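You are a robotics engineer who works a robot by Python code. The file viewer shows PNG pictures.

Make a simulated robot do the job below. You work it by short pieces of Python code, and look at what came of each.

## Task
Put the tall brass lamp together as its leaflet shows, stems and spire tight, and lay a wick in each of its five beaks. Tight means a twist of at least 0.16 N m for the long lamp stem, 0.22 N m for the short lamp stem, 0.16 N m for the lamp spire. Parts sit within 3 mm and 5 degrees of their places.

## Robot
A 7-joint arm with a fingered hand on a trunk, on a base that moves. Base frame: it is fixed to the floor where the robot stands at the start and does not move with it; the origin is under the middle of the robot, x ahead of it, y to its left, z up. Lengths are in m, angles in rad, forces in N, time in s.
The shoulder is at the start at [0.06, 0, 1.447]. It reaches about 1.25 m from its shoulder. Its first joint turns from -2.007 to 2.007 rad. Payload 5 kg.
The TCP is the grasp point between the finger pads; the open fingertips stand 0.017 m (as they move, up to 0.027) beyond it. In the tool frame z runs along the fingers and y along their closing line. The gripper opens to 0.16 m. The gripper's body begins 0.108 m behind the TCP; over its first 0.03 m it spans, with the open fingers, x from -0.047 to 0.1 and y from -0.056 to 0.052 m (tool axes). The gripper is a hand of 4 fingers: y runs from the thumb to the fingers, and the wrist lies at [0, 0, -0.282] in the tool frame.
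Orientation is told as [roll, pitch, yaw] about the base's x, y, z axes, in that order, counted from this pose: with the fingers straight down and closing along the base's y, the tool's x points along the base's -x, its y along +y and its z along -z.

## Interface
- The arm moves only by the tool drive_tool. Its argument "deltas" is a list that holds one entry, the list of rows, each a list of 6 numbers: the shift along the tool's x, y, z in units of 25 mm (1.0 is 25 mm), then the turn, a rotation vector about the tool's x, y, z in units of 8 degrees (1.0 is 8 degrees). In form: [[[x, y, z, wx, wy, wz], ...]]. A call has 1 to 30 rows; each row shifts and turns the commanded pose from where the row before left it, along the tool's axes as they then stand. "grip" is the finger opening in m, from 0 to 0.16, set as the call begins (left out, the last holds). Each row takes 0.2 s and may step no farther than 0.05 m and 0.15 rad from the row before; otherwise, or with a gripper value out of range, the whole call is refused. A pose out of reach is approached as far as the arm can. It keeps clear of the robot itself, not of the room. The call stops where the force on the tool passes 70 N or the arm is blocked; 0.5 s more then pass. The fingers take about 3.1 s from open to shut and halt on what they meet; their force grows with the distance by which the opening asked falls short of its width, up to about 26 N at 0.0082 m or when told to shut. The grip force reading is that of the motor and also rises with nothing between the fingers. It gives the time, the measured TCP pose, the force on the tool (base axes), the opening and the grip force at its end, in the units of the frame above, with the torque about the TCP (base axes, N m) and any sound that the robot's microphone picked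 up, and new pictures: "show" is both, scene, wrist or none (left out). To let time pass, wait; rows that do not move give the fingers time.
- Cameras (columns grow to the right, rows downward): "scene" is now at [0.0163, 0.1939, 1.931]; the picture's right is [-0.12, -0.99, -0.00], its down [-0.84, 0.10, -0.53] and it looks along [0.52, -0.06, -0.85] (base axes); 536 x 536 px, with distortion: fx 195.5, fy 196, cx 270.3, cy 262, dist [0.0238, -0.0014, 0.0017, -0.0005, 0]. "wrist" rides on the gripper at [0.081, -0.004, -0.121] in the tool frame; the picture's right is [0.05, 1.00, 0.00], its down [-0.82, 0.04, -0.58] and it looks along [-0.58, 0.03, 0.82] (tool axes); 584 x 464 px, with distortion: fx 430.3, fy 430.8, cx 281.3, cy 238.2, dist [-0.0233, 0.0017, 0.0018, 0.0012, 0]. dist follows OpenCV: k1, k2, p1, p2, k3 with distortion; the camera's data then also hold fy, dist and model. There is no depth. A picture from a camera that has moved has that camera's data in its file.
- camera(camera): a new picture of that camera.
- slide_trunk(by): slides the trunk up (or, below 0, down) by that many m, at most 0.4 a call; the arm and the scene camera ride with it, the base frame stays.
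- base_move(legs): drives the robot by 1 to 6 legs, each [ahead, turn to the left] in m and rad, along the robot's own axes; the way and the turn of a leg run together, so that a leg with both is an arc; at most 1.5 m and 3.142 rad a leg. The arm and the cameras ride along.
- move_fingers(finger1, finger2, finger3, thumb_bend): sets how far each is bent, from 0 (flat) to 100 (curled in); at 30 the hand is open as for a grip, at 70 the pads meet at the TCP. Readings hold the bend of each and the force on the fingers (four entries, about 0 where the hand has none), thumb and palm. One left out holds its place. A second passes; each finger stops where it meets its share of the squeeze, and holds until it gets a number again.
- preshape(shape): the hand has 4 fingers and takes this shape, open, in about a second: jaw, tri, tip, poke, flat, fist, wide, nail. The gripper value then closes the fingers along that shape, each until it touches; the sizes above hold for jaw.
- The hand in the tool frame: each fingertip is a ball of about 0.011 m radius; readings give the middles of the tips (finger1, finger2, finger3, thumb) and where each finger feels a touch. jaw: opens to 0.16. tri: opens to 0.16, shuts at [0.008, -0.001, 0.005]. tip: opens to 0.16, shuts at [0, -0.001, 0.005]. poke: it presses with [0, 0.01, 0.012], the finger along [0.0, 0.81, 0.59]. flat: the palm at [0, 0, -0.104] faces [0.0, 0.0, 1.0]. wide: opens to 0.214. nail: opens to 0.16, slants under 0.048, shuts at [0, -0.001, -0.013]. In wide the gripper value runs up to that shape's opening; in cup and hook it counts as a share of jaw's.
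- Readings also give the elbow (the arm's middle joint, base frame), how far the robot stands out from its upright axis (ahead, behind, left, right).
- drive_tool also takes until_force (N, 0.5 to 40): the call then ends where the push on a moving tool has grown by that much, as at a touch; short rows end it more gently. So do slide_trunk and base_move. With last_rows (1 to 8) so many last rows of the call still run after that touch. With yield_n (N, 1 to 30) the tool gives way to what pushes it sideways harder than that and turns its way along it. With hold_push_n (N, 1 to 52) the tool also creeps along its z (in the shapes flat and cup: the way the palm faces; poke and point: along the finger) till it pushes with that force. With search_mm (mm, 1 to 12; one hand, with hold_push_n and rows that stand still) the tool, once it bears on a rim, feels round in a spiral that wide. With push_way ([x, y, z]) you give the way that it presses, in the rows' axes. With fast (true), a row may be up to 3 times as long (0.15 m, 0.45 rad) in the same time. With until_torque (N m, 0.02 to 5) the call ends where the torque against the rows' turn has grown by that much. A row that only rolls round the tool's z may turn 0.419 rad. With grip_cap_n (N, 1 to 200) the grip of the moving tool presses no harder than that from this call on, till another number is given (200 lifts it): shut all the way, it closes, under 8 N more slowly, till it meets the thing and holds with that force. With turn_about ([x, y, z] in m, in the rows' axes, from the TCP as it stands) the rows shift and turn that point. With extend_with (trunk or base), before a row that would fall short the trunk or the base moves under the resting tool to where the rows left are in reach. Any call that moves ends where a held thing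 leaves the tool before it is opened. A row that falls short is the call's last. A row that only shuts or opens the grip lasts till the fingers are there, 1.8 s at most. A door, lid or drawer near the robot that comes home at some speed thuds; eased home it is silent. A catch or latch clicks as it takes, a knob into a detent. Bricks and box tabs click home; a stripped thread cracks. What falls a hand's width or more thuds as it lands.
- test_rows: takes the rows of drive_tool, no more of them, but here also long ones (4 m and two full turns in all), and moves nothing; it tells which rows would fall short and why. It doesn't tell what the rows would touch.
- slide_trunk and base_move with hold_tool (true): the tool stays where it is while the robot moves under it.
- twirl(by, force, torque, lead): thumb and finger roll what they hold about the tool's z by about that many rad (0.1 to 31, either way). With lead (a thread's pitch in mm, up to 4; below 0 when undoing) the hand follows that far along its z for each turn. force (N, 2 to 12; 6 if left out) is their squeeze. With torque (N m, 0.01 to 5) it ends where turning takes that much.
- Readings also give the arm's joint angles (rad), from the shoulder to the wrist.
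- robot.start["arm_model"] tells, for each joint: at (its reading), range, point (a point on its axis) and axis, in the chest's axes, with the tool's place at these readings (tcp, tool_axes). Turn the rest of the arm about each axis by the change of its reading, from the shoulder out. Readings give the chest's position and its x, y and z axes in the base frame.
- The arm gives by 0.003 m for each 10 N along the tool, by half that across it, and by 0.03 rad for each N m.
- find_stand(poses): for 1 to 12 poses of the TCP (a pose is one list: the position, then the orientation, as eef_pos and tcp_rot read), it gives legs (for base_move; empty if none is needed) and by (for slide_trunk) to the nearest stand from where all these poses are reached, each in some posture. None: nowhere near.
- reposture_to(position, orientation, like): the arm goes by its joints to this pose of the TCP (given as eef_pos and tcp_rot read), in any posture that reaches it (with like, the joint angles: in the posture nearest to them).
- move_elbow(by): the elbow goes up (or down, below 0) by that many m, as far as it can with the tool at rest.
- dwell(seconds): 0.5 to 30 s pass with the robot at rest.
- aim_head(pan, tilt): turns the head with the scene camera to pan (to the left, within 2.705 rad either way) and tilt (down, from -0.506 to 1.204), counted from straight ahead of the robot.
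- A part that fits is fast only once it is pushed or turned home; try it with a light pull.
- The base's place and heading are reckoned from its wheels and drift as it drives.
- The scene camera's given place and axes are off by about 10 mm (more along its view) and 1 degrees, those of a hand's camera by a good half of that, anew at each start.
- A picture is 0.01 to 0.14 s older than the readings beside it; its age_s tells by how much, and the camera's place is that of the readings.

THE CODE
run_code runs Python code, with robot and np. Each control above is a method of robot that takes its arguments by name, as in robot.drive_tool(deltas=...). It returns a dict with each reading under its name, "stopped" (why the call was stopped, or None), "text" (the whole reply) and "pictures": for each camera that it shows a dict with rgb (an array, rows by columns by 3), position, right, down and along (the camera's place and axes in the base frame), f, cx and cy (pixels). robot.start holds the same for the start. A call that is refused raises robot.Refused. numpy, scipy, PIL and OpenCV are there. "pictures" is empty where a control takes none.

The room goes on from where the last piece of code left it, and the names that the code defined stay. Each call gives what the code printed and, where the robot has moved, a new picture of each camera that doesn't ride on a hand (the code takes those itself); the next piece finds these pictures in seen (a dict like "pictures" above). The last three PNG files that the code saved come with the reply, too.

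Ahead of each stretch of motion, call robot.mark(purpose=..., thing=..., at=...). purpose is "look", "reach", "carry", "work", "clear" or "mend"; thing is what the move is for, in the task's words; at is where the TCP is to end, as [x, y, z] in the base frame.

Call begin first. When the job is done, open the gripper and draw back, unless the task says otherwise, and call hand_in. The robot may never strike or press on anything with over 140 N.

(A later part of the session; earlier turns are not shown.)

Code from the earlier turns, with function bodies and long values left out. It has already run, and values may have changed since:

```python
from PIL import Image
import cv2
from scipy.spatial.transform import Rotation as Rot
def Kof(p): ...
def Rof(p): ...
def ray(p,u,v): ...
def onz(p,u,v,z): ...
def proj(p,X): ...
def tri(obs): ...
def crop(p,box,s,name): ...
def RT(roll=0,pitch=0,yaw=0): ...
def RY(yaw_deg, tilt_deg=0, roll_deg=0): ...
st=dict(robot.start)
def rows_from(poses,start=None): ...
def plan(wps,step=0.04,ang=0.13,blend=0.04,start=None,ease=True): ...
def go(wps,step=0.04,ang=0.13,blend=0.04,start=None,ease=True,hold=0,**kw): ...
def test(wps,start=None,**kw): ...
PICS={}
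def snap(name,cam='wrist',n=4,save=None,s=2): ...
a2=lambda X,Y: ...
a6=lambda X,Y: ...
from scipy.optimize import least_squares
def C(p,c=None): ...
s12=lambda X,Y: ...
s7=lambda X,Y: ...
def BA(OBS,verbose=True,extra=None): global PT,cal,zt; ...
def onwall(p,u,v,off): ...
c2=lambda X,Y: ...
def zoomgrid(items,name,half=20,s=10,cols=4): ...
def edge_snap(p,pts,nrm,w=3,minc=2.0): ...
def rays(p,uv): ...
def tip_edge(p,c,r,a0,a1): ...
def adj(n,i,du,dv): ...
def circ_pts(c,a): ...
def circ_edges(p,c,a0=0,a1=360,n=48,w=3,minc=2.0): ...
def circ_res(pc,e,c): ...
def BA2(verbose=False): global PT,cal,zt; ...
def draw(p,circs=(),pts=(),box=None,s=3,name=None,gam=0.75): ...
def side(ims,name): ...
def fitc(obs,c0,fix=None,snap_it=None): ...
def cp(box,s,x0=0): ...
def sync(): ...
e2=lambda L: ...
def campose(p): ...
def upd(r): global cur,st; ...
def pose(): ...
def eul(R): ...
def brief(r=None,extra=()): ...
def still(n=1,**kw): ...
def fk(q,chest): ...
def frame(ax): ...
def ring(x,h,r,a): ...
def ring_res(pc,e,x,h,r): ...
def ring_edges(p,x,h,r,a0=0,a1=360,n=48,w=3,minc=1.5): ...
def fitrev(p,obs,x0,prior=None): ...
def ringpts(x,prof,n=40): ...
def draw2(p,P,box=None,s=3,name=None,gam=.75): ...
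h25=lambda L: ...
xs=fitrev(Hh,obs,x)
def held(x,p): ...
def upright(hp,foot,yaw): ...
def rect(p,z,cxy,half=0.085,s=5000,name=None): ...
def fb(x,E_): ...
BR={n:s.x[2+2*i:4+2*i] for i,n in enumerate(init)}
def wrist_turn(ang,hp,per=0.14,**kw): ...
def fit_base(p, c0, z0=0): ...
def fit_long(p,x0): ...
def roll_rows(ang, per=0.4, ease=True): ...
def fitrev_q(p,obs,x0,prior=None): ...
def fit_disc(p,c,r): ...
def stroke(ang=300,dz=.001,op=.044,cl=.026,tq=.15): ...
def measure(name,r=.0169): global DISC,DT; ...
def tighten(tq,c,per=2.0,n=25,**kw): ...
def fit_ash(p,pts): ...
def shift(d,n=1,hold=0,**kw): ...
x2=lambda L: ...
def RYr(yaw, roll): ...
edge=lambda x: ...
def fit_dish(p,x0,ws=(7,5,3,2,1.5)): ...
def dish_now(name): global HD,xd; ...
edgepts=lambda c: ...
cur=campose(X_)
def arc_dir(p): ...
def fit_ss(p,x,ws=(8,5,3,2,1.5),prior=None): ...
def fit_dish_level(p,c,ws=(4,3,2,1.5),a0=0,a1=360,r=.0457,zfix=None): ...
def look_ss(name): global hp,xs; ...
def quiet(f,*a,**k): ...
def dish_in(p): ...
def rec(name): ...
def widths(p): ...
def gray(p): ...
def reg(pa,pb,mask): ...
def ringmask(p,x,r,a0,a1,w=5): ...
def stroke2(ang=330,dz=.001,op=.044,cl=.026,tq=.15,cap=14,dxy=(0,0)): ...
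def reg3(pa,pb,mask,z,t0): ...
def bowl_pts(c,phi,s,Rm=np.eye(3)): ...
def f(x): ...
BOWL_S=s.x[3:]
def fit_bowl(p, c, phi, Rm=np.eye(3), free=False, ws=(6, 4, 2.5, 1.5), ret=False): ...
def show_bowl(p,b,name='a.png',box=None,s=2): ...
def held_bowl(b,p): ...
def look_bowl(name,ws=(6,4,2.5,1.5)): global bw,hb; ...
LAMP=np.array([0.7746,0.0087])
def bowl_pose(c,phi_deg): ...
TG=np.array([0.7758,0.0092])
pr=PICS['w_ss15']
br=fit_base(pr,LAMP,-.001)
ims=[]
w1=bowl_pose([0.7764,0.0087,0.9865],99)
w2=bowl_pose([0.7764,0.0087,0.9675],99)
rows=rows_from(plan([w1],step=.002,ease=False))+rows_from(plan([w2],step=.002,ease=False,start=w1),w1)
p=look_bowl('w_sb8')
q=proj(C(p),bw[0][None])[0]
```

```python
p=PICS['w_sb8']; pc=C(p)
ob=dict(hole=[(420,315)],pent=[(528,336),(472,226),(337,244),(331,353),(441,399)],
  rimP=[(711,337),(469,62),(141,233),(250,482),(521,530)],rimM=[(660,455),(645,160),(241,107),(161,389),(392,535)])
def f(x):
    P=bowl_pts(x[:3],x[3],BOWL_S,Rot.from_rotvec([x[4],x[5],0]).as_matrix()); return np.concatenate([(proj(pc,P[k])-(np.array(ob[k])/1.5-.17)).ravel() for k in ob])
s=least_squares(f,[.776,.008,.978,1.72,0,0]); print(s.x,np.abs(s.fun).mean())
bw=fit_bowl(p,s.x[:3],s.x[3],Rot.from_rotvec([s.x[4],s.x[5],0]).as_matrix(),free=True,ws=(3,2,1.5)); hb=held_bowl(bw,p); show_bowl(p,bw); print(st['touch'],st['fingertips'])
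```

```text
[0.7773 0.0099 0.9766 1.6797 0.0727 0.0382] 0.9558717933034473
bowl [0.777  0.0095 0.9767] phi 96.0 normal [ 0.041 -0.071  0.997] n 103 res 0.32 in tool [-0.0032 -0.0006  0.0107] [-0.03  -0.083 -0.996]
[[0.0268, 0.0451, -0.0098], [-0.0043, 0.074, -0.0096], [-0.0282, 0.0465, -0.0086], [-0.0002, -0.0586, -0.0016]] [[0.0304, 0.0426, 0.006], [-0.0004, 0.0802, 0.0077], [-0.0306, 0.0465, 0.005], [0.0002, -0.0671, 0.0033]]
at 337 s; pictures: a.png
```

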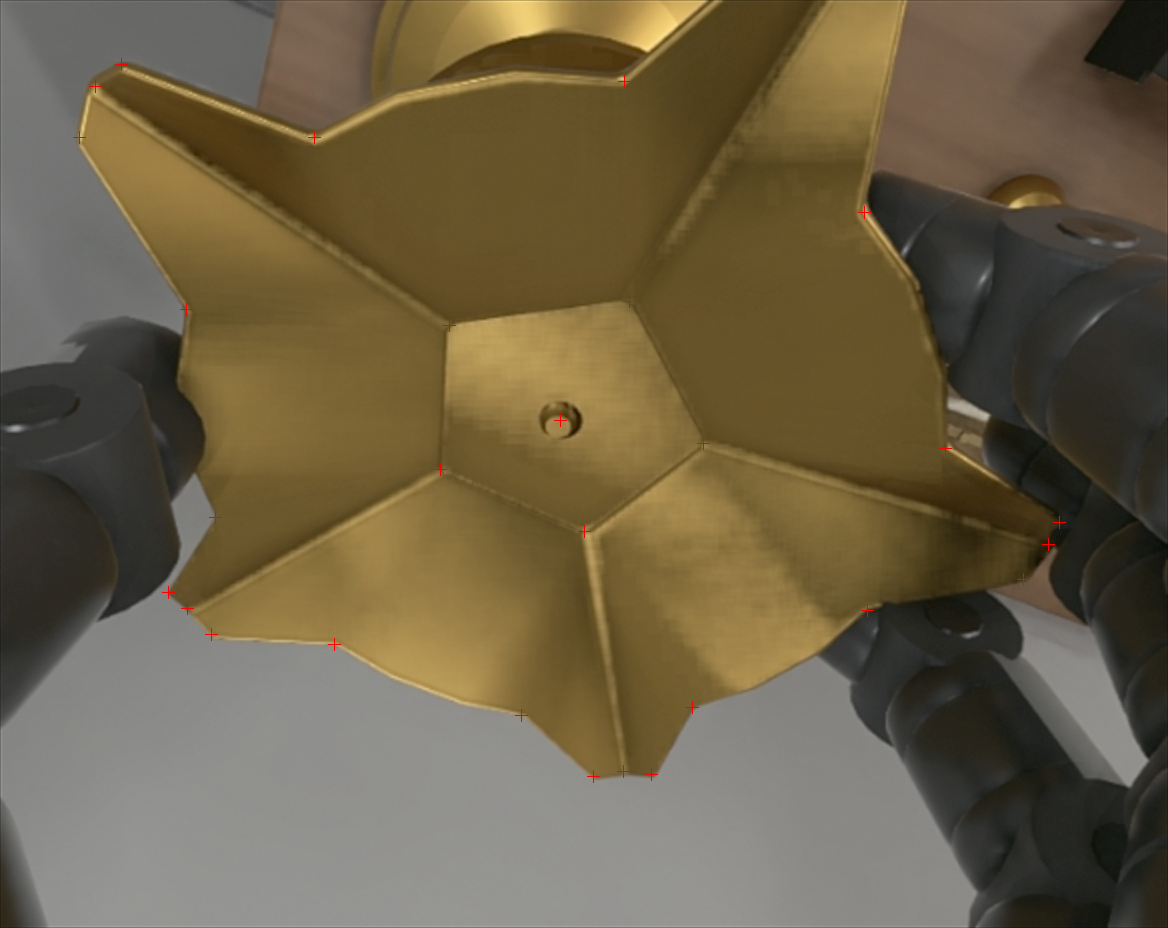

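```python
r=shift([0,-.001,-.005],n=3,hold=1,until_force=5)
p=look_bowl('w_sb9',(8,4,2.5,1.5))
robot.mark(purpose='clear',thing='star bowl',at=[0.774,0.012,1.03])
r=upd(robot.drive_tool(deltas=[[[0.]*6]*2+[[0,.001/.025,0,0,0,0]]*4],grip=.16)); brief(extra=('finger forces','fingertips'))
p=snap('w_sb10'); bw=fit_bowl(p,[.7765,.009,.970],np.radians(96),ws=(14,8,4,2.5,1.5),free=True); show_bowl(p,bw)
```

```text
pose [0.773  0.0071 0.9834] [-0.53 -0.24 10.34] | stopped None | time_s 337.8 | eef_pos [0.7729, 0.0088, 0.9848] | ft_force [-1.3, -4.2, 0.7] | ft_torque [-0.09, 0.0, -0.02] | width 0.0941 | finger_force 18.0 | finger forces [1.9, 6.8, 6.2, 0.1, 17.3, 0.0] | mean force None | q7 0.614 []
bowl [0.7765 0.0083 0.9744] phi 95.6 normal [ 0.036 -0.079  0.996] n 101 res 0.35 in tool [-0.0037  0.0006  0.009 ] [-0.026 -0.093 -0.995]
pose [0.7742 0.0159 0.98  ] [-0.59 -0.28 10.26] | stopped None | time_s 341.9 | eef_pos [0.7727, 0.0161, 0.9818] | ft_force [0.3, 0.0, 0.7] | ft_torque [-0.02, 0.03, 0.02] | width 0.1589 | finger_force 0.1 | finger forces [0.0, 0.1, 0.0, 0.1, 0.0, 0.0] | fingertips [[0.0292, 0.0913, 0.0051], [0.0, 0.0912, 0.0074], [-0.0302, 0.0903, 0.0066], [0.0005, -0.0927, 0.0043]] | q7 0.625 []
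bowl [0.7771 0.0098 0.9722] phi 95.7 normal [0.009 0.004 1.   ] n 104 res 0.29 in tool [-0.0017 -0.0065  0.0079] [-0.015 -0.008 -1.   ]
at 342 s; pictures: scene, a.png
```

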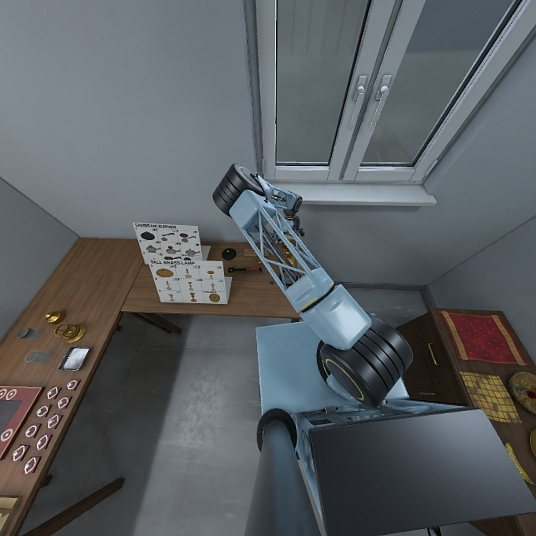

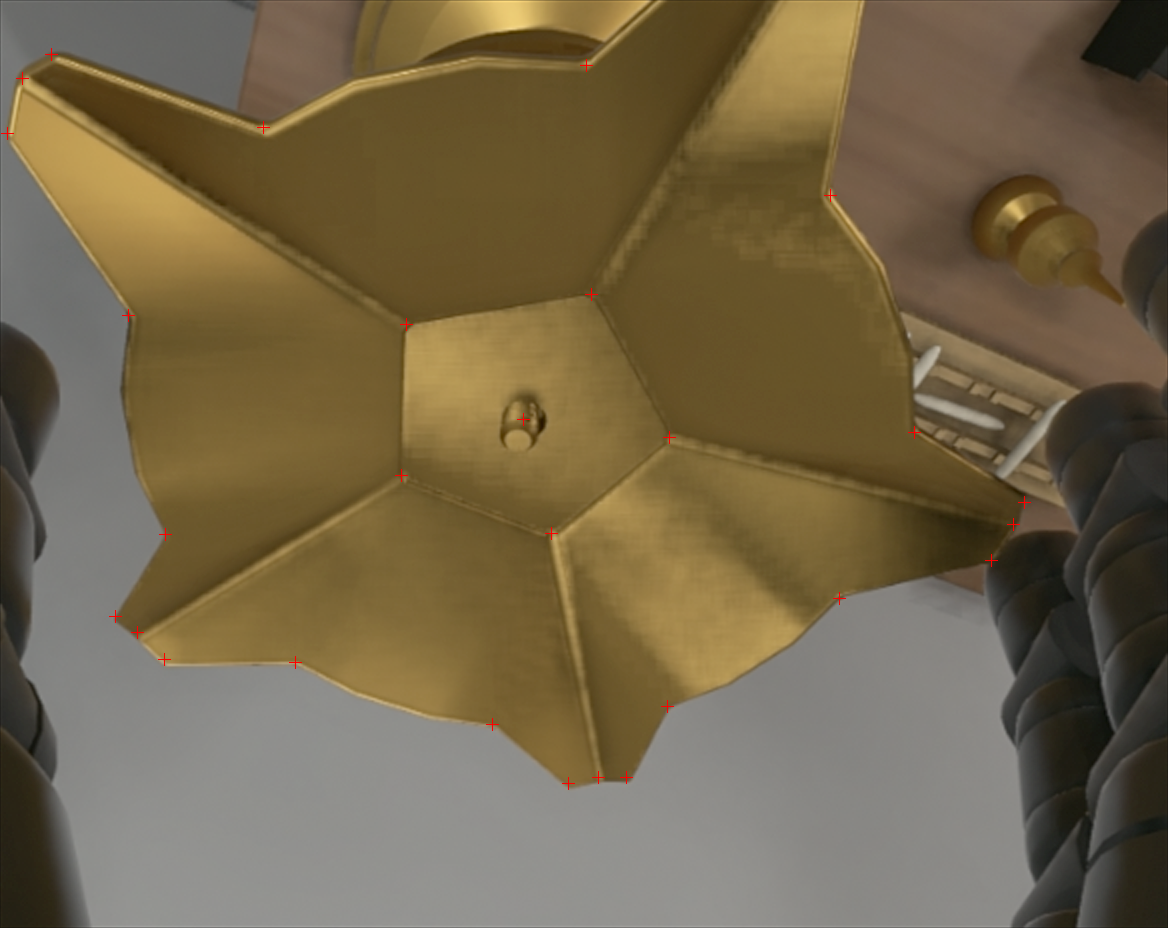

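```python
SP=np.array([0.7717,0.2033])
ims=[]
for k,p in PICS.items():
    if p['rgb'].shape[1]!=584: continue
    c=C(p); P=np.r_[SP,.78]; v=(P-c['position'])@Rof(c)
    if v[2]<=0.05: continue
    q=proj(c,P[None])[0]
    if 30<q[0]<554 and 30<q[1]<434:
        d=P-c['position']; el=np.degrees(np.arctan2(-d[2],np.hypot(*d[:2]))); print(k,q.round(0),np.linalg.norm(d).round(3),el.round(0))
        h=int(430*.055/v[2]); t=draw(p,box=(q[0]-h,q[1]-h,q[0]+h,q[1]+h),s=130/h); t=cv2.resize(t,(260,260)); cv2.putText(t,k,(5,20),0,.7,(255,255,255),2); ims.append(t)
while len(ims)%6: ims.append(np.zeros_like(ims[0]))
Image.fromarray(np.vstack([np.hstack(ims[i:i+6]) for i in range(0,len(ims),6)])).save('b.png')
```

```text
A [360. 298.] 0.591 46.0
C [332. 238.] 0.391 55.0
D [209. 249.] 0.307 53.0
E [190. 330.] 0.248 42.0
F [272. 254.] 0.206 53.0
G [270. 253.] 0.202 53.0
H [215. 323.] 0.343 43.0
M [274. 345.] 0.347 41.0
N [ 32. 240.] 0.326 45.0
Q [ 30. 245.] 0.322 44.0
Q2 [ 33. 244.] 0.321 45.0
Q3 [110. 297.] 0.332 42.0
W [495. 298.] 0.351 41.0
w_ss7 [398. 259.] 0.399 48.0
w_sb6 [460. 236.] 0.45 50.0
w_sb7 [517. 113.] 0.398 57.0
w_sb8 [533. 122.] 0.385 55.0
w_sb9 [540. 126.] 0.383 55.0
w_sb10 [533. 123.] 0.375 55.0
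at 342 s; pictures: b.png
```

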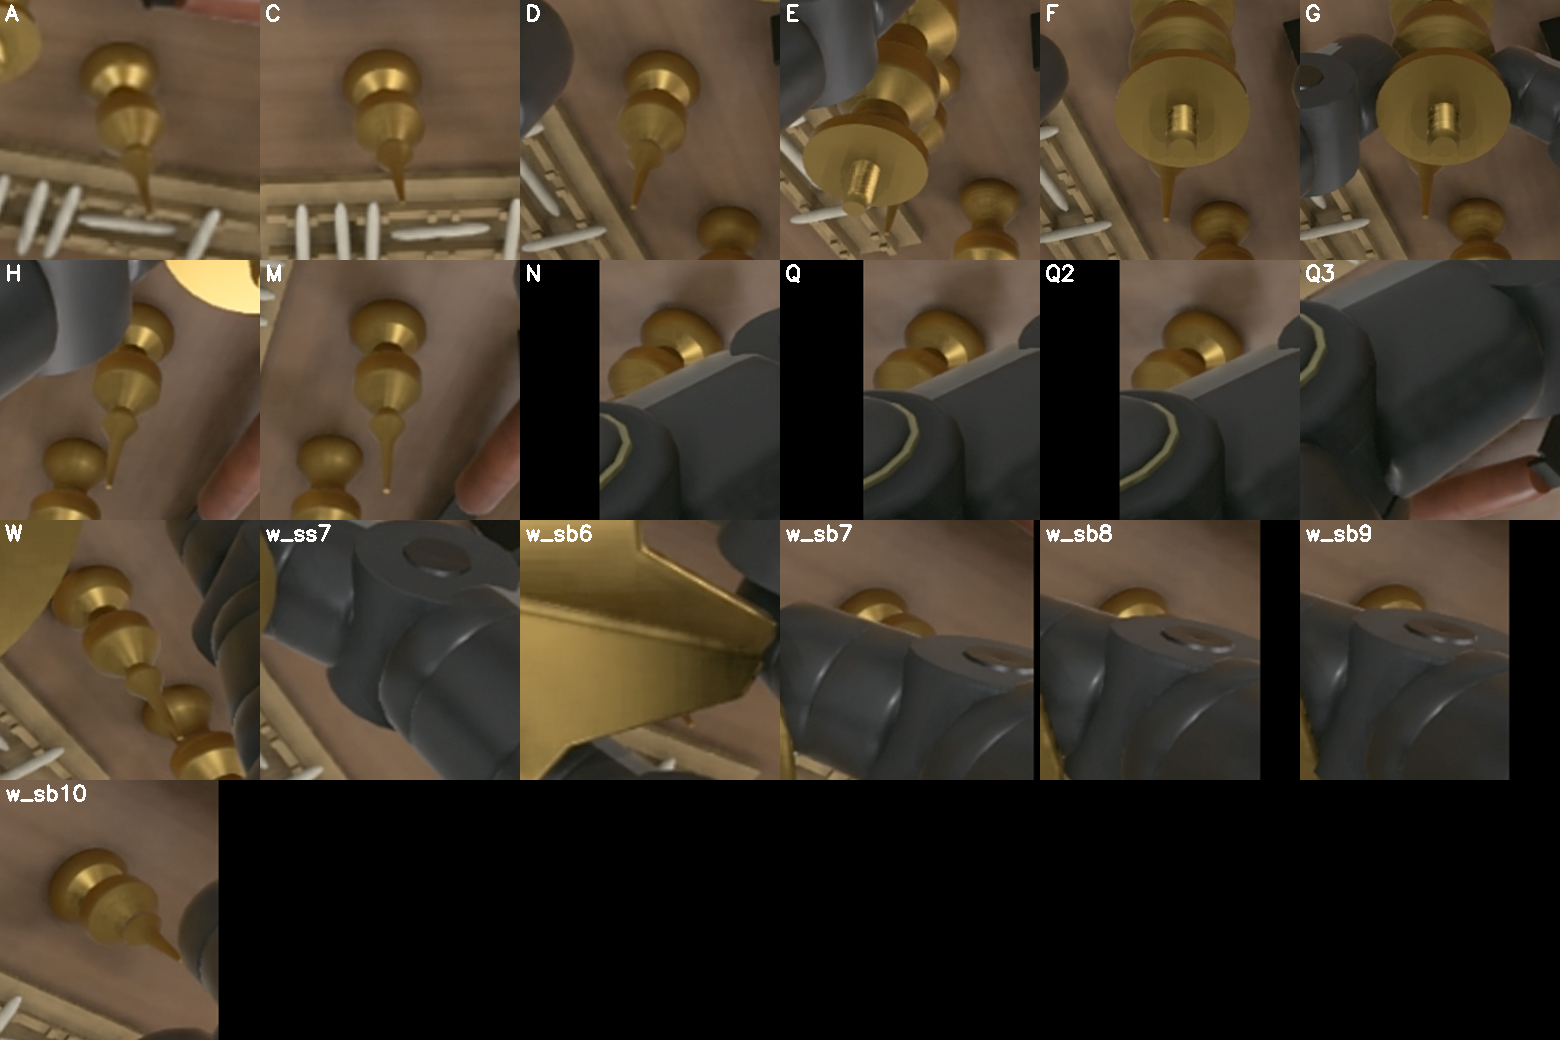

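```python
BOWL_ON=bw
r=go([([0.773,0.016,1.025],None)],step=.02,ease=False)
r=upd(robot.preshape(shape='tip'))
robot.mark(purpose='reach',thing='lamp spire',at=[0.7717,0.2033,0.783])
r=go([([0.765,0.20,1.0],RY(0)),([0.766,0.208,0.90],RY(-5)),([0.768,0.204,0.858],RY(-5))],step=.04,blend=.04,grip=.052,hold=1)
p=snap('w_sp0',save='a.png')
q=proj(C(p),np.r_[SP,.78][None])[0]; draw(p,box=(q[0]-70,q[1]-80,q[0]+70,q[1]+110),s=6,name='b.png')
```

```text
pose [0.773  0.0146 1.0277] [-0.47 -0.25 10.14] | stopped None | time_s 343.0 | eef_pos [0.7737, 0.0136, 1.0268] | ft_force [0.7, -0.4, 0.1] | ft_torque [-0.02, -0.02, -0.01] | width 0.1589 | finger_force 0.1 | q7 0.634 []
pose [0.7673 0.2052 0.8558] [ 0.27 -0.22 -4.71] | stopped None | time_s 346.8 | eef_pos [0.7667, 0.2051, 0.8551] | ft_force [-0.9, 0.1, 1.1] | ft_torque [0.02, 0.02, 0.02] | width 0.0515 | finger_force 0.2 | q7 1.175 []
at 347 s; pictures: scene, a.png, b.png
```

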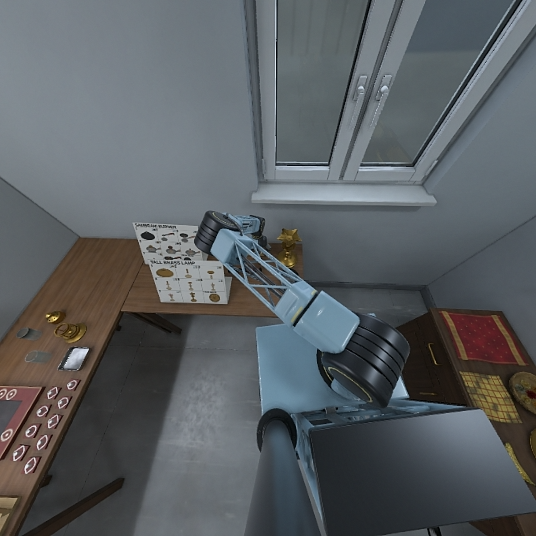

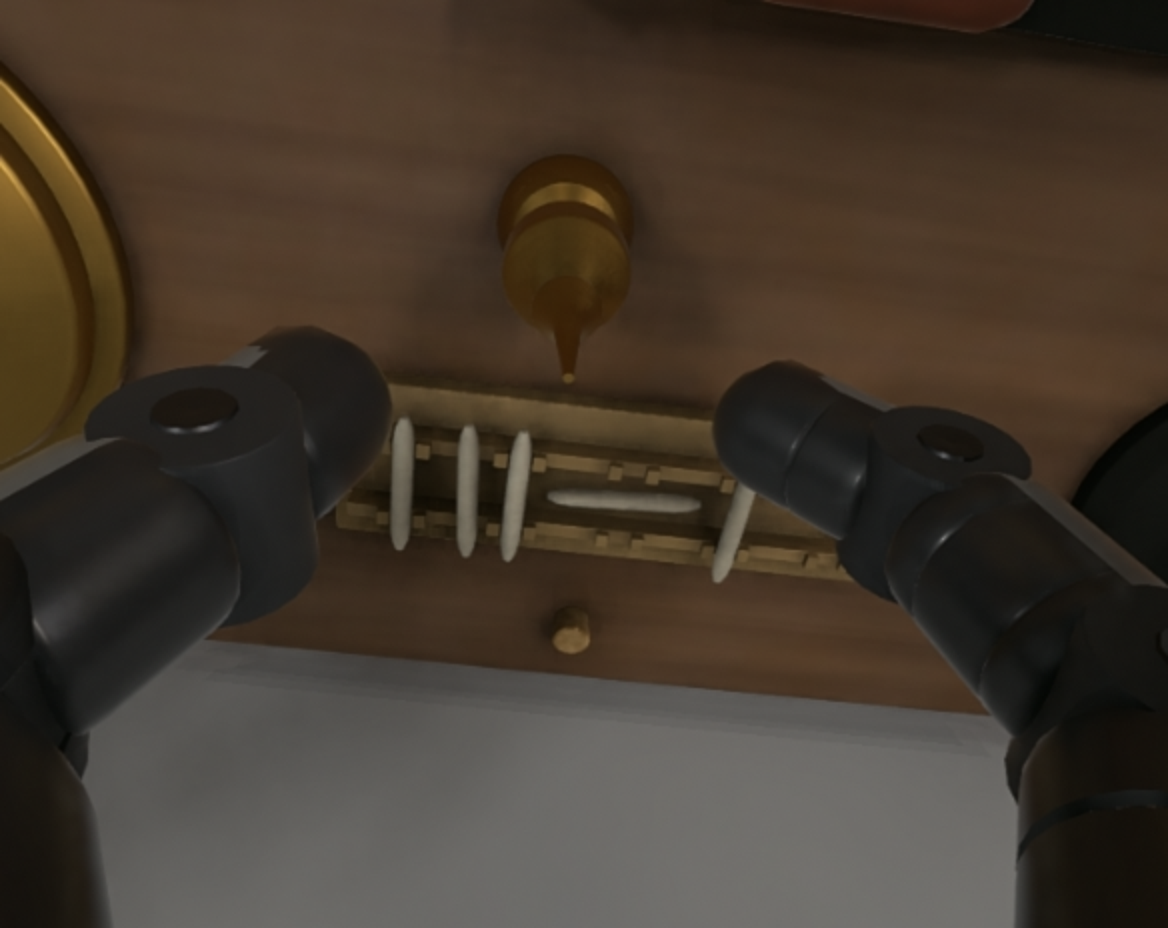

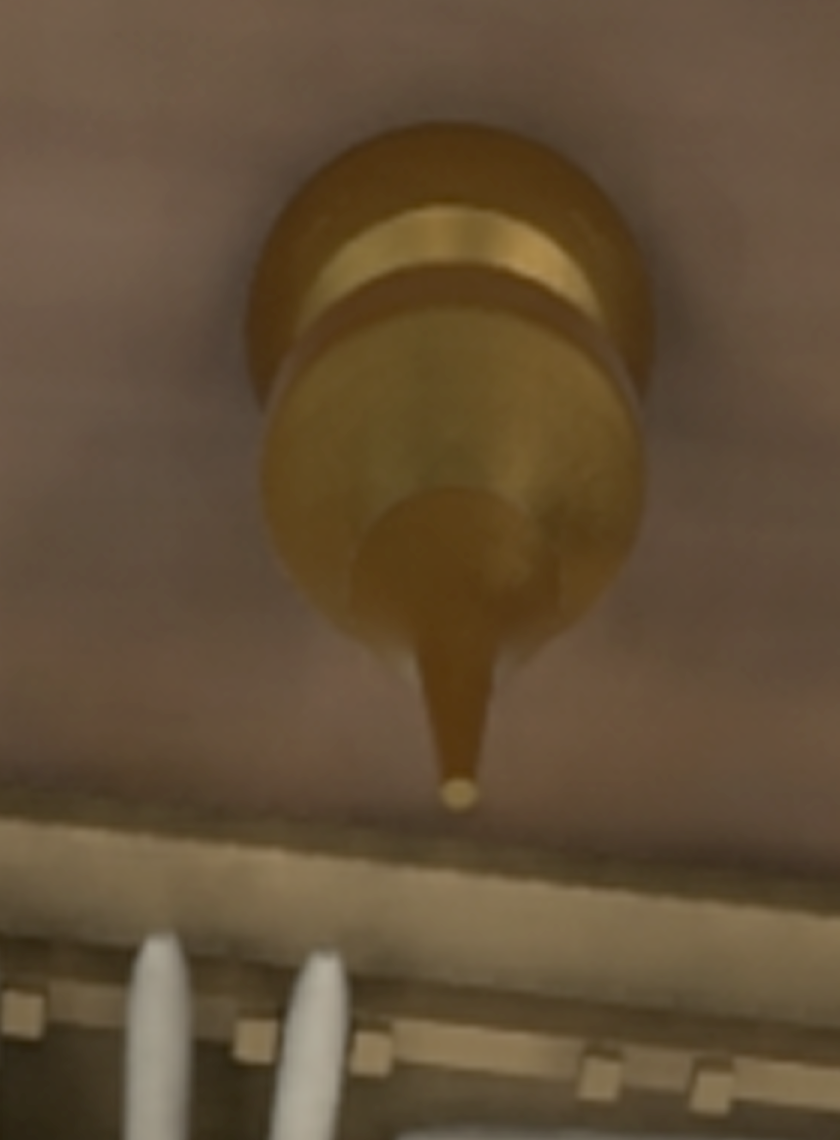

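```python
p=PICS['w_sp0']; pc=C(p); o=np.array([q[0]-70,q[1]-80]); px=lambda L:(np.array(L,float)+.5)/6-.5+o
print(onz(pc,*px([(458,794)])[0],.8285))
tip=onz(pc,*px([(458,794)])[0],.8285)
rings=dict(foot=[(452,122),(380,136),(530,138),(310,187),(600,195)],footside=[(247,330),(657,330),(255,275),(648,275)],
  sh=[(452,205),(380,222),(525,224),(325,270),(580,272)],beltlo=[(452,264),(380,280),(530,282),(320,325),(590,325)],belthi=[(455,305),(380,322),(530,323),(310,375),(600,375),(262,480),(646,480),(285,570),(620,575)],knob=[(455,488),(400,505),(510,505),(352,575),(560,575)])
for ax in (tip[:2],SP):
  print(ax)
  for k,L in rings.items():
    s=least_squares(lambda x:ring_res(pc,px(L),np.r_[ax,.7405,0,0],x[0],x[1]),[.03,.014]); print(' ',k,s.x.round(4),np.abs(s.fun).mean().round(2))
pm=PICS['M']; qm=proj(C(pm),np.r_[SP,.78][None])[0]
prof_sp=[(0,.0172),(.008,.0176),(.012,.0135),(.0335,.0135),(.038,.0135),(.056,.007),(.088,.001)]
side([draw2(p,ringpts(np.r_[tip[:2],.7405,0,0],prof_sp),(q[0]-50,q[1]-70,q[0]+50,q[1]+70),7),draw2(pm,ringpts(np.r_[SP,.7405,0,0],prof_sp),(qm[0]-40,qm[1]-65,qm[0]+40,qm[1]+65),8)],'a.png')
```

```text
[0.7719 0.2057 0.8285]
[0.7719 0.2057]
  foot [-0.0005  0.0163] 0.08
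  footside [0.0072 0.0175] 0.19
  sh [0.0123 0.0129] 0.17
  beltlo [0.0304 0.0138] 0.09
  belthi [0.0417 0.0142] 0.24
  knob [-224088.901    94682.1142] 6.07
[0.7717 0.2033]
  foot [0.0111 0.0187] 1.79
  footside [0.0497 0.022 ] 3.05
  sh [0.023  0.0154] 2.01
  beltlo [0.0445 0.0175] 2.02
  belthi [0.0418 0.0142] 3.44
  knob [-100431.2315   42434.248 ] 6.07
at 347 s; pictures: a.png
```

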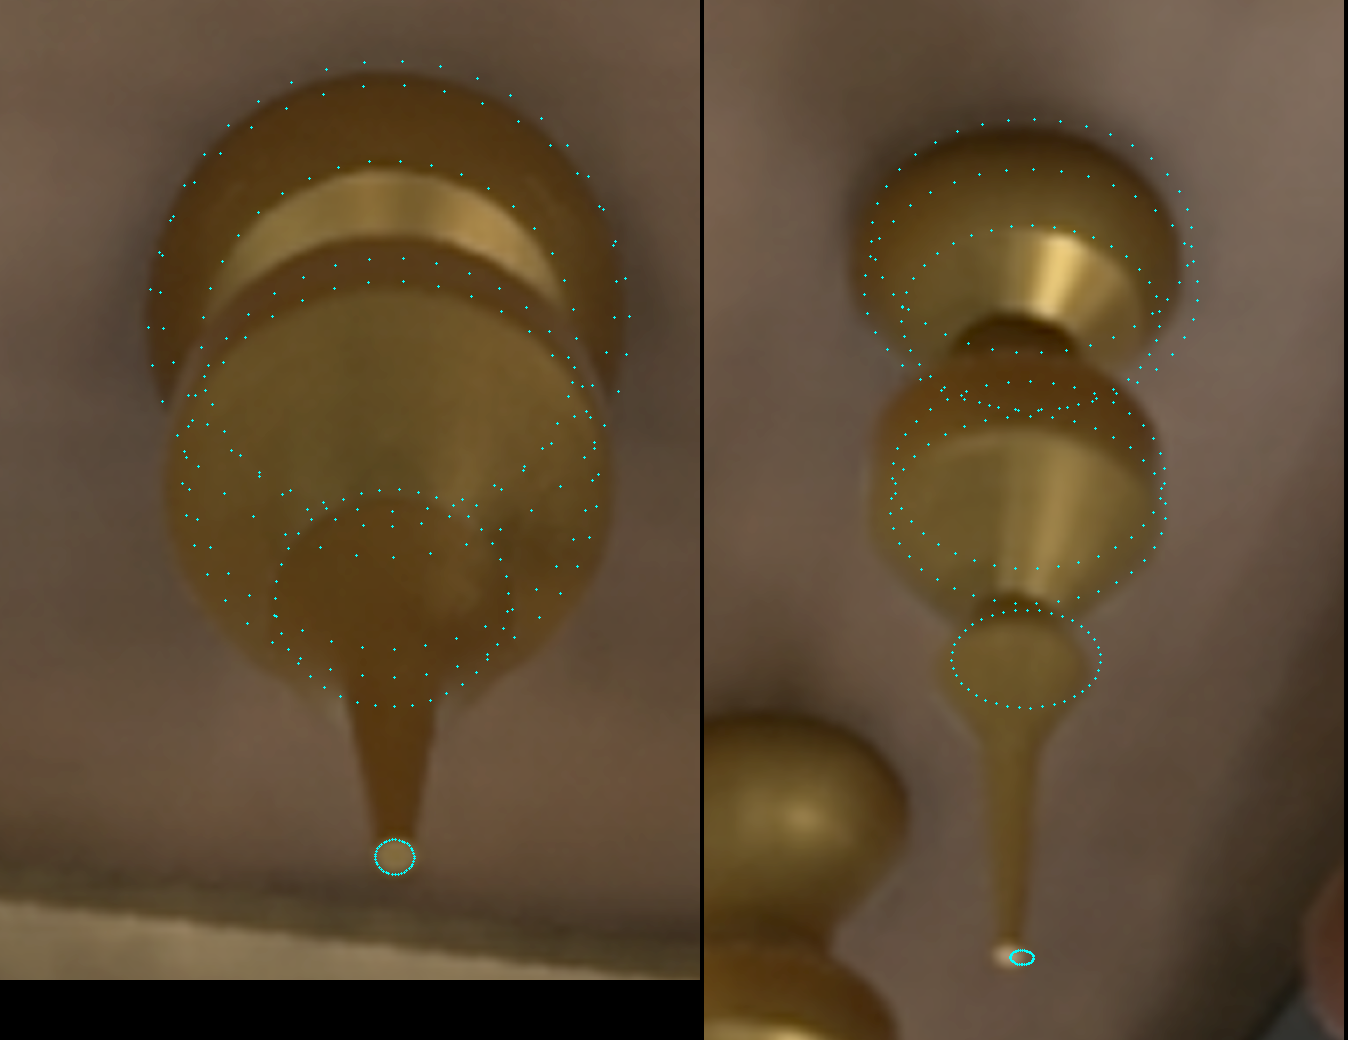

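```python
r=go([([0.7707,0.2057,0.835],RY(-5)),([0.7707,0.2057,0.7825],RY(-5))],step=.02,blend=.01,hold=1,grip=.046)
p=snap('w_sp1',save='a.png')
SPR=[(0,.0163,-55,55),(.0072,.0175,60,95),(.0072,.0175,-95,-60),(.0123,.0129,-55,55),(.0304,.0138,-50,50),(.0417,.0142,-50,50),(.0417,.0142,85,130),(.0417,.0142,-130,-85)]
def fit_sp(p,x,ws=(4,3,2,1.5),tipuv=None,level=False):
    az=arc_dir(p); x=np.array(x,float); pc=C(p)
    for w in ws:
        obs=[(h,r_,ring_edges(p,x,h,r_,az+a0,az+a1,n=int((a1-a0)/5),w=w,minc=1.)) for h,r_,a0,a1 in SPR]
        obs.append((.088,.0011,ring_edges(p,x,.088,.0011,az+110,az+250,n=12,w=min(w,2.5),minc=1.)))
        x=fitrev_q(p,obs,x,(lambda x:x[3:]/.001) if level else None)
    print('spire',x.round(4),'held',held(x,p)); return x
prof_sp=[(h,r_) for h,r_,_,_ in SPR]+[(.088,.0011)]
xsp0=fit_sp(PICS['w_sp0'],[.7719,.2057,.7405,0,0],level=True)
xsp=fit_sp(p,[.7719,.2057,.7405,0,0],ws=(6,4,3,2,1.5),level=True)
draw2(p,ringpts(xsp,prof_sp),(200,110,370,350),4,'b.png')
```

```text
pose [0.7719 0.2037 0.7829] [-0.23 -0.03 -4.72] | stopped None | time_s 348.4 | eef_pos [0.7705, 0.2035, 0.783] | ft_force [-0.4, 0.0, 0.4] | ft_torque [-0.02, -0.03, -0.02] | width 0.0467 | finger_force 0.1 | q7 1.227 []
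spire [0.7718 0.2055 0.7403 0.     0.0002] held (array([-0.0041,  0.0002,  0.1156]), array([-0.0038,  0.0049, -1.    ]))
spire [ 0.7722  0.2041  0.7397 -0.0001  0.0003] held (array([-0.0003,  0.0006,  0.0432]), array([-0.0004, -0.0038, -1.    ]))
at 348 s; pictures: scene, a.png, b.png
```

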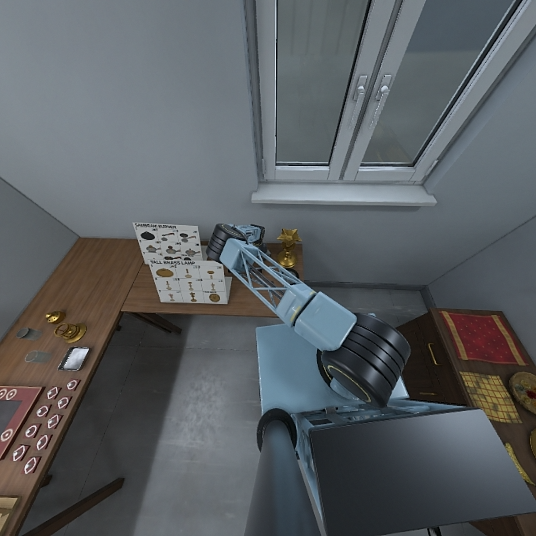

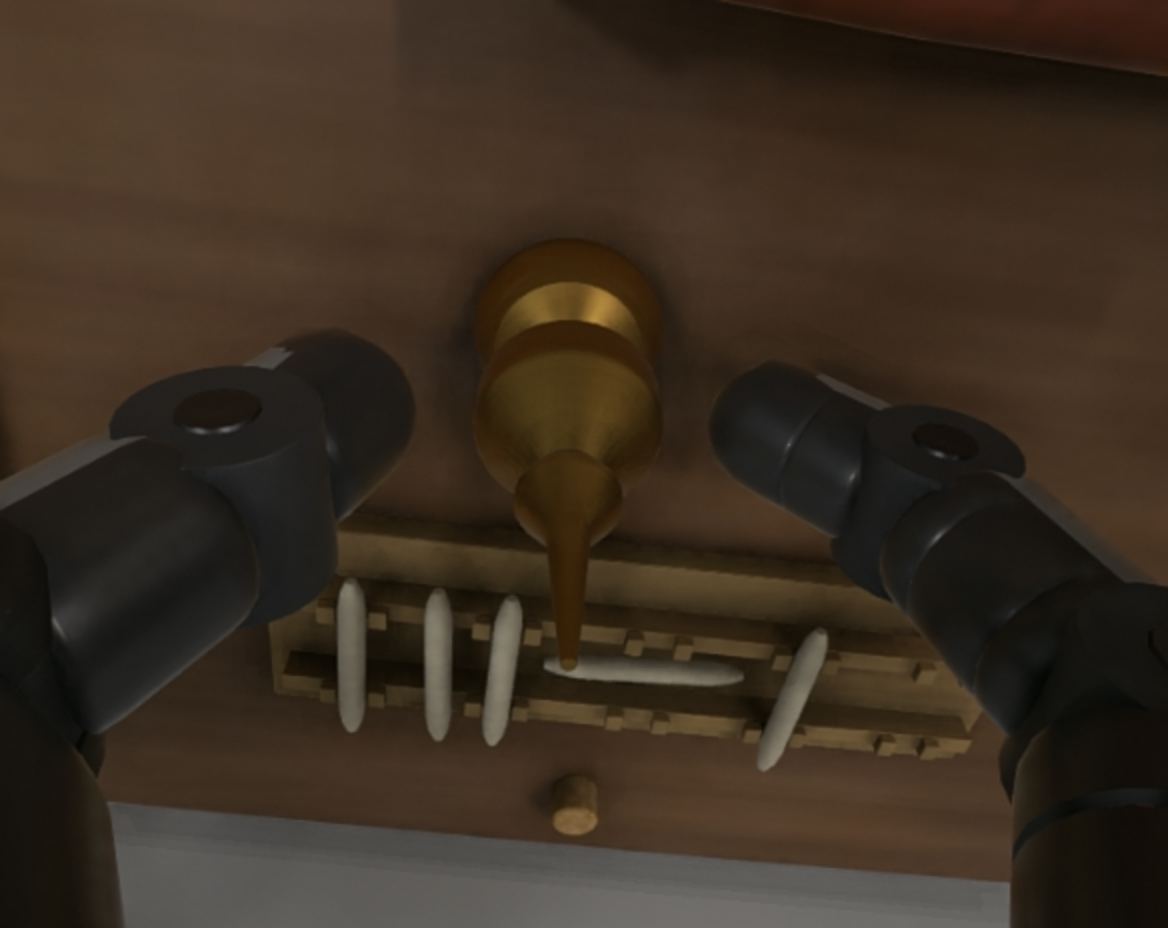

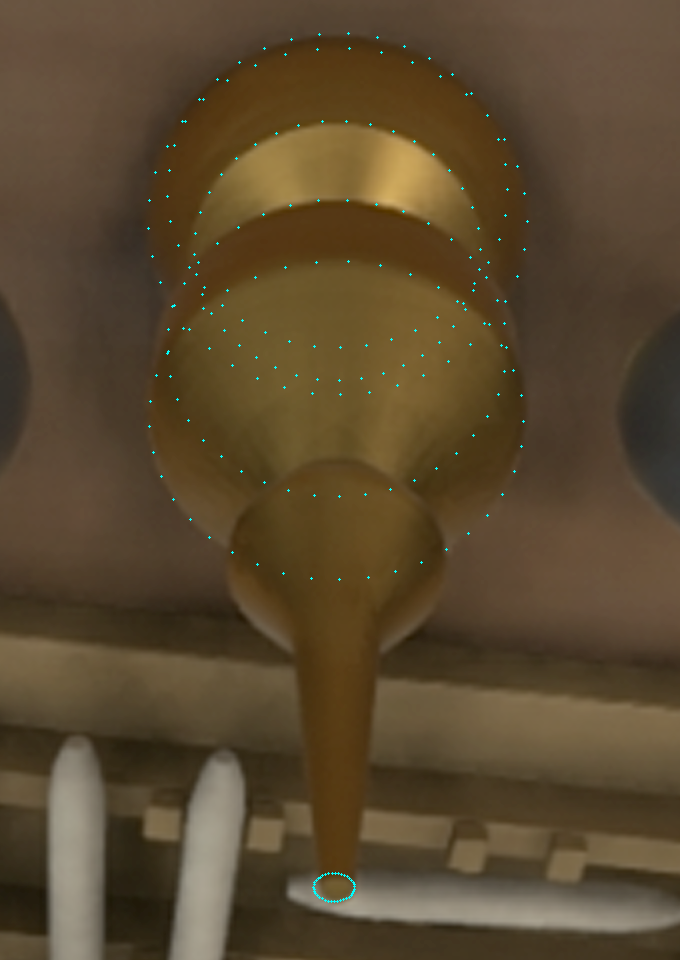

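```python
r=upd(robot.drive_tool(deltas=[[[.0008/.025,.0007/.025,.0015/.025,0,0,0]]+[[0.]*6]*7],grip=.014,grip_cap_n=14)); brief(extra=('finger forces','fingertips','touch'))
hp=held(xsp,PICS['w_sp1']); hp=(hp[0]-[.0008,.0007,.0015],hp[1])
def look_sp(name,ws=(4,3,2,1.5)):
    global hp,xs
    p=snap(name); tp,R=campose(p); a=R@hp[1]
    xs=fit_sp(p,np.r_[tp+R@hp[0],a[0]/a[2],a[1]/a[2]],ws=ws); hp=held(xs,p); return p
p=look_sp('w_sp2',(6,4,3,2,1.5)); draw2(p,ringpts(xs,prof_sp),(170,90,400,360),4,'b.png')
```

```text
pose [0.7704 0.2056 0.7808] [-0.29 -0.06 -4.72] | stopped None | time_s 350.5 | eef_pos [0.7703, 0.2059, 0.7812] | ft_force [-0.6, -0.2, 1.3] | ft_torque [0.0, -0.01, -0.01] | width 0.027 | finger_force 14.4 | finger forces [0.0, 11.5, 0.0, 0.0, 11.5, 0.0] | fingertips [[0.0311, 0.0982, 0.0037], [0.0009, 0.0209, 0.0054], [-0.0304, 0.0994, 0.0033], [0.0005, -0.0256, 0.0026]] | touch [None, [-0.0005, 0.0138, 0.0059], None, [-0.0004, -0.0163, 0.004]] | q7 1.227 []
spire [ 0.7717  0.2043  0.7397 -0.0041  0.0071] held (array([-0.0013, -0.001 ,  0.0411]), array([ 0.0037,  0.0017, -1.    ]))
at 350 s; pictures: scene, b.png
```

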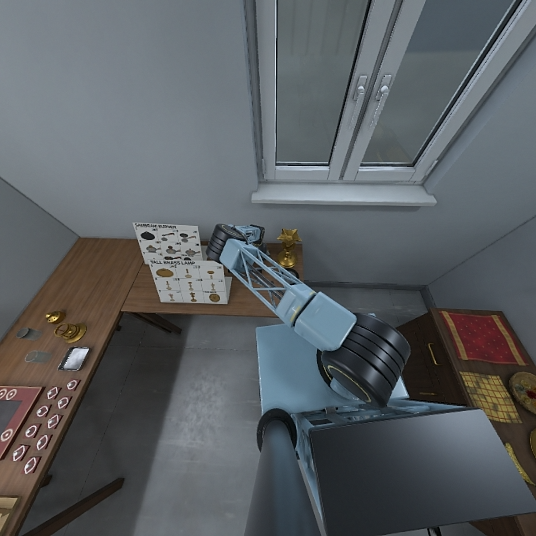

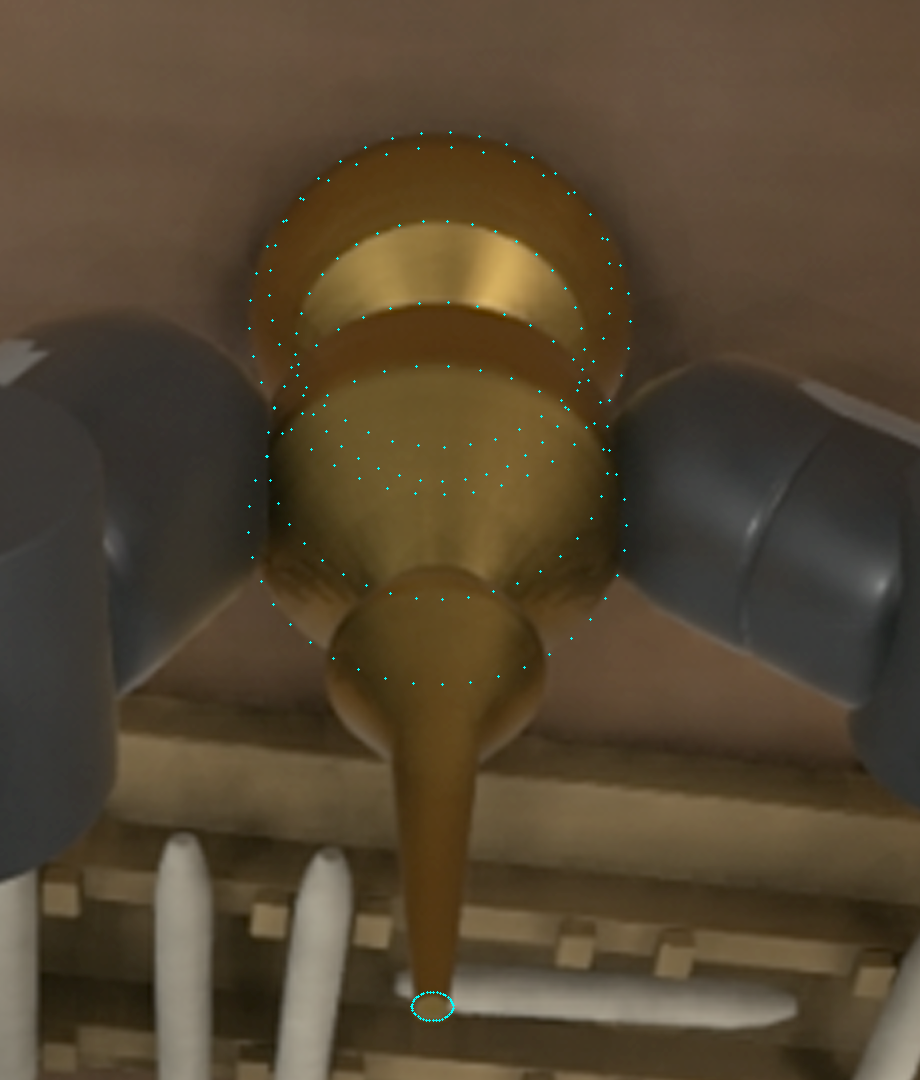

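```python
pc=C(PICS['w_sp0']); print([onz(pc,u/2,v/2,.7405).round(4) for u,v in ((220,640),(990,714))])
robot.mark(purpose='carry',thing='lamp spire',at=[0.775,0.009,1.017])
r=go([(cur[0]+[0,0,.035],None)],step=.015); print(st['finger forces'],st['touch'])
p=look_sp('w_sp3',(8,4,3,2,1.5)); draw2(p,ringpts(xs,prof_sp),(170,90,400,360),3,'b.png')
```

```text
[array([0.9262, 0.0747, 0.7405]), array([0.9748, 0.3706, 0.7405])]
pose [0.7701 0.2043 0.8177] [-0.15  0.2  -5.2 ] | stopped None | time_s 351.8 | eef_pos [0.7696, 0.2036, 0.8173] | ft_force [-0.2, -0.2, -2.4] | ft_torque [0.02, 0.01, -0.01] | width 0.0269 | finger_force 14.2 | q7 1.215 []
[0.1, 11.4, 0.0, 0.0, 11.5, 0.0] [None, [0.0001, 0.0138, 0.0064], None, [0.0001, -0.0161, 0.0039]]
spire [ 0.7712  0.2031  0.7768 -0.0016  0.0056] held (array([-0.0014, -0.001 ,  0.0409]), array([ 0.0057,  0.0029, -1.    ]))
at 352 s; pictures: scene, b.png
```

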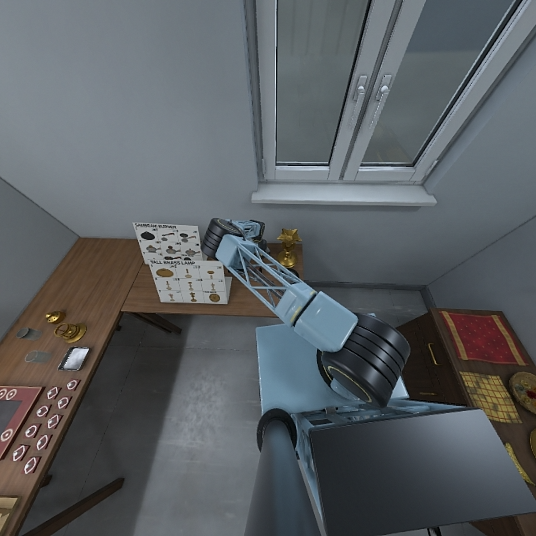

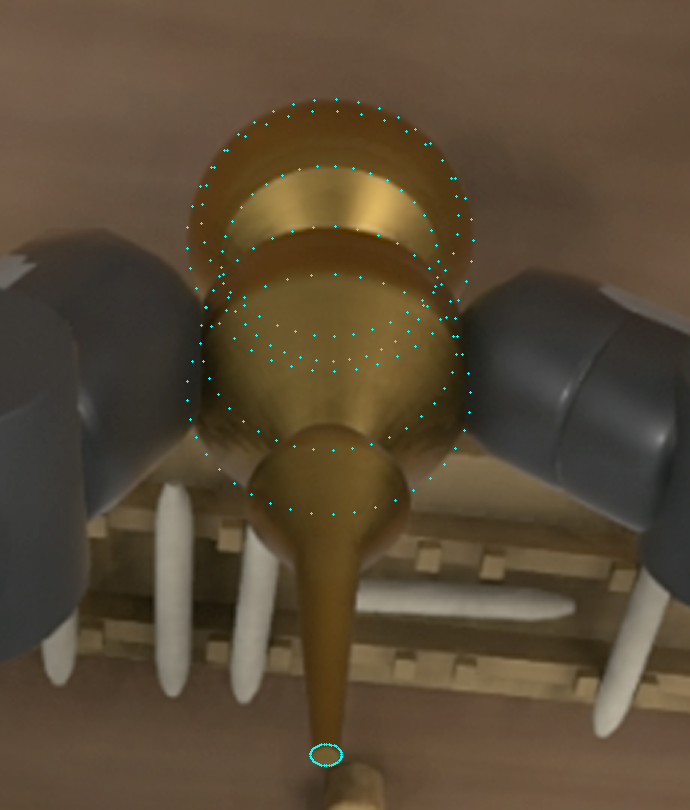

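```python
TG=np.array([0.7755,0.0090])
r=go([([0.765,0.203,0.92],RY(10)),([0.762,0.18,1.035],RY(45)),([0.772,0.05,1.048],RY(92)),([TG[0],TG[1]+.002,1.040],RY(105))],step=.035,ang=.14,blend=.04,hold=1); print(st['finger forces'])
p=look_sp('w_sp4',(6,4,3,2,1.5)); bw=fit_bowl(p,BOWL_ON[0],BOWL_ON[1],ws=(8,5,3,2,1.5)); show_bowl(p,bw)
```

```text
pose [0.775  0.0105 1.0381] [ -0.25   0.28 104.96] | stopped None | time_s 355.7 | eef_pos [0.7733, 0.012, 1.0391] | ft_force [0.3, 0.2, -1.1] | ft_torque [-0.05, 0.02, 0.01] | width 0.0269 | finger_force 13.6 | q7 -0.874 []
[0.1, 11.4, 0.0, 0.0, 11.4, 0.0]
spire [ 0.7759  0.0118  0.9975 -0.0089 -0.0033] held (array([-0.0012, -0.001 ,  0.0406]), array([ 0.0058,  0.0052, -1.    ]))
bowl [0.7756 0.0105 0.9706] phi 95.9 normal [-0.  0.  1.] n 60 res 0.28 in tool [-0.0002 -0.0003  0.0675] [ 0.005 -0.004 -1.   ]
at 356 s; pictures: scene, a.png
```

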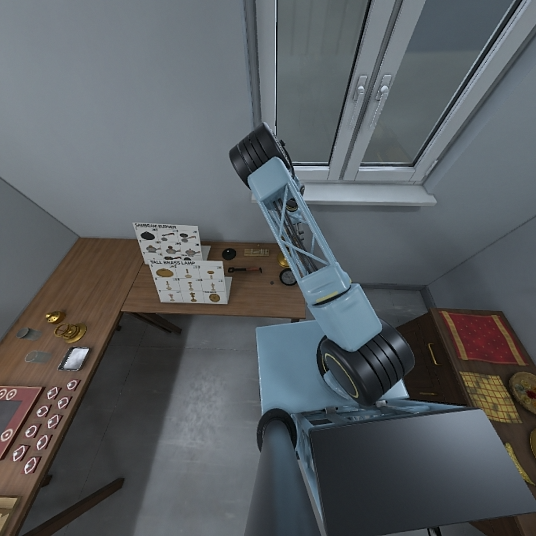

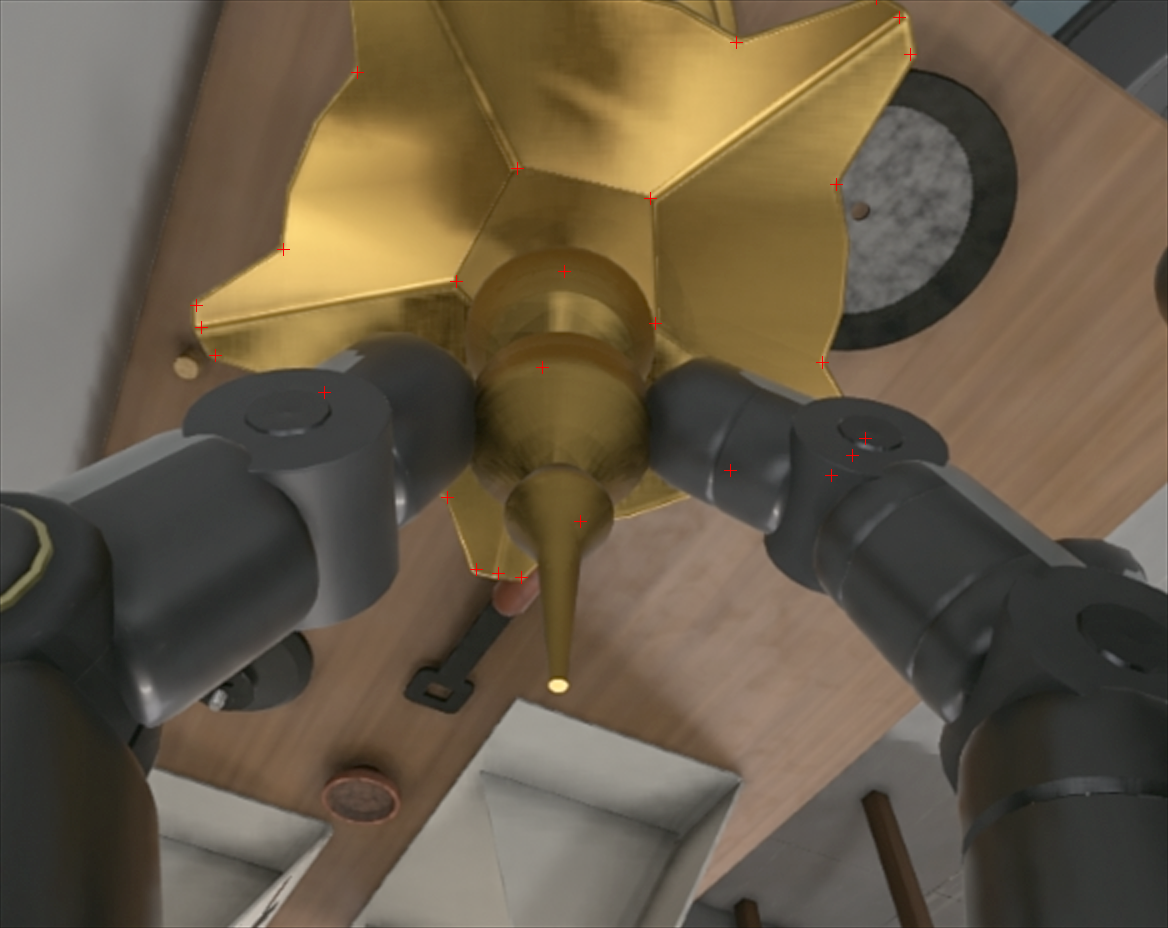

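```python
r=shift([-.0003,-.0015,-.0155],n=4,hold=1,until_force=3)
def both(name):
    global bw
    p=look_sp(name); bw=fit_bowl(p,bw[0],bw[1],ws=(6,4,2.5,1.5)); print('foot - bowl',(xs[:3]-bw[0]).round(4)); return p
p=both('w_sp5'); show_bowl(p,bw)
```

```text
pose [0.7747 0.011  1.0237] [ -0.2    0.28 105.41] | stopped None | time_s 356.8 | eef_pos [0.7749, 0.0104, 1.0228] | ft_force [0.1, 0.1, -1.2] | ft_torque [-0.06, 0.03, 0.0] | width 0.0258 | finger_force 13.5 | finger forces [0.1, 10.9, 0.0, 0.1, 10.8, 0.1] | mean force None | q7 -0.888 []
spire [ 0.7761  0.0122  0.983  -0.0257 -0.0063] held (array([-0.001 , -0.0015,  0.0407]), array([ 0.0042,  0.023 , -0.9997]))
bowl [0.7748 0.0111 0.9717] phi 95.9 normal [-0. -0.  1.] n 65 res 0.3 in tool [-0.0004  0.0001  0.052 ] [ 0.005 -0.003 -1.   ]
foot - bowl [0.0013 0.0011 0.0113]
at 357 s; pictures: scene, a.png
```

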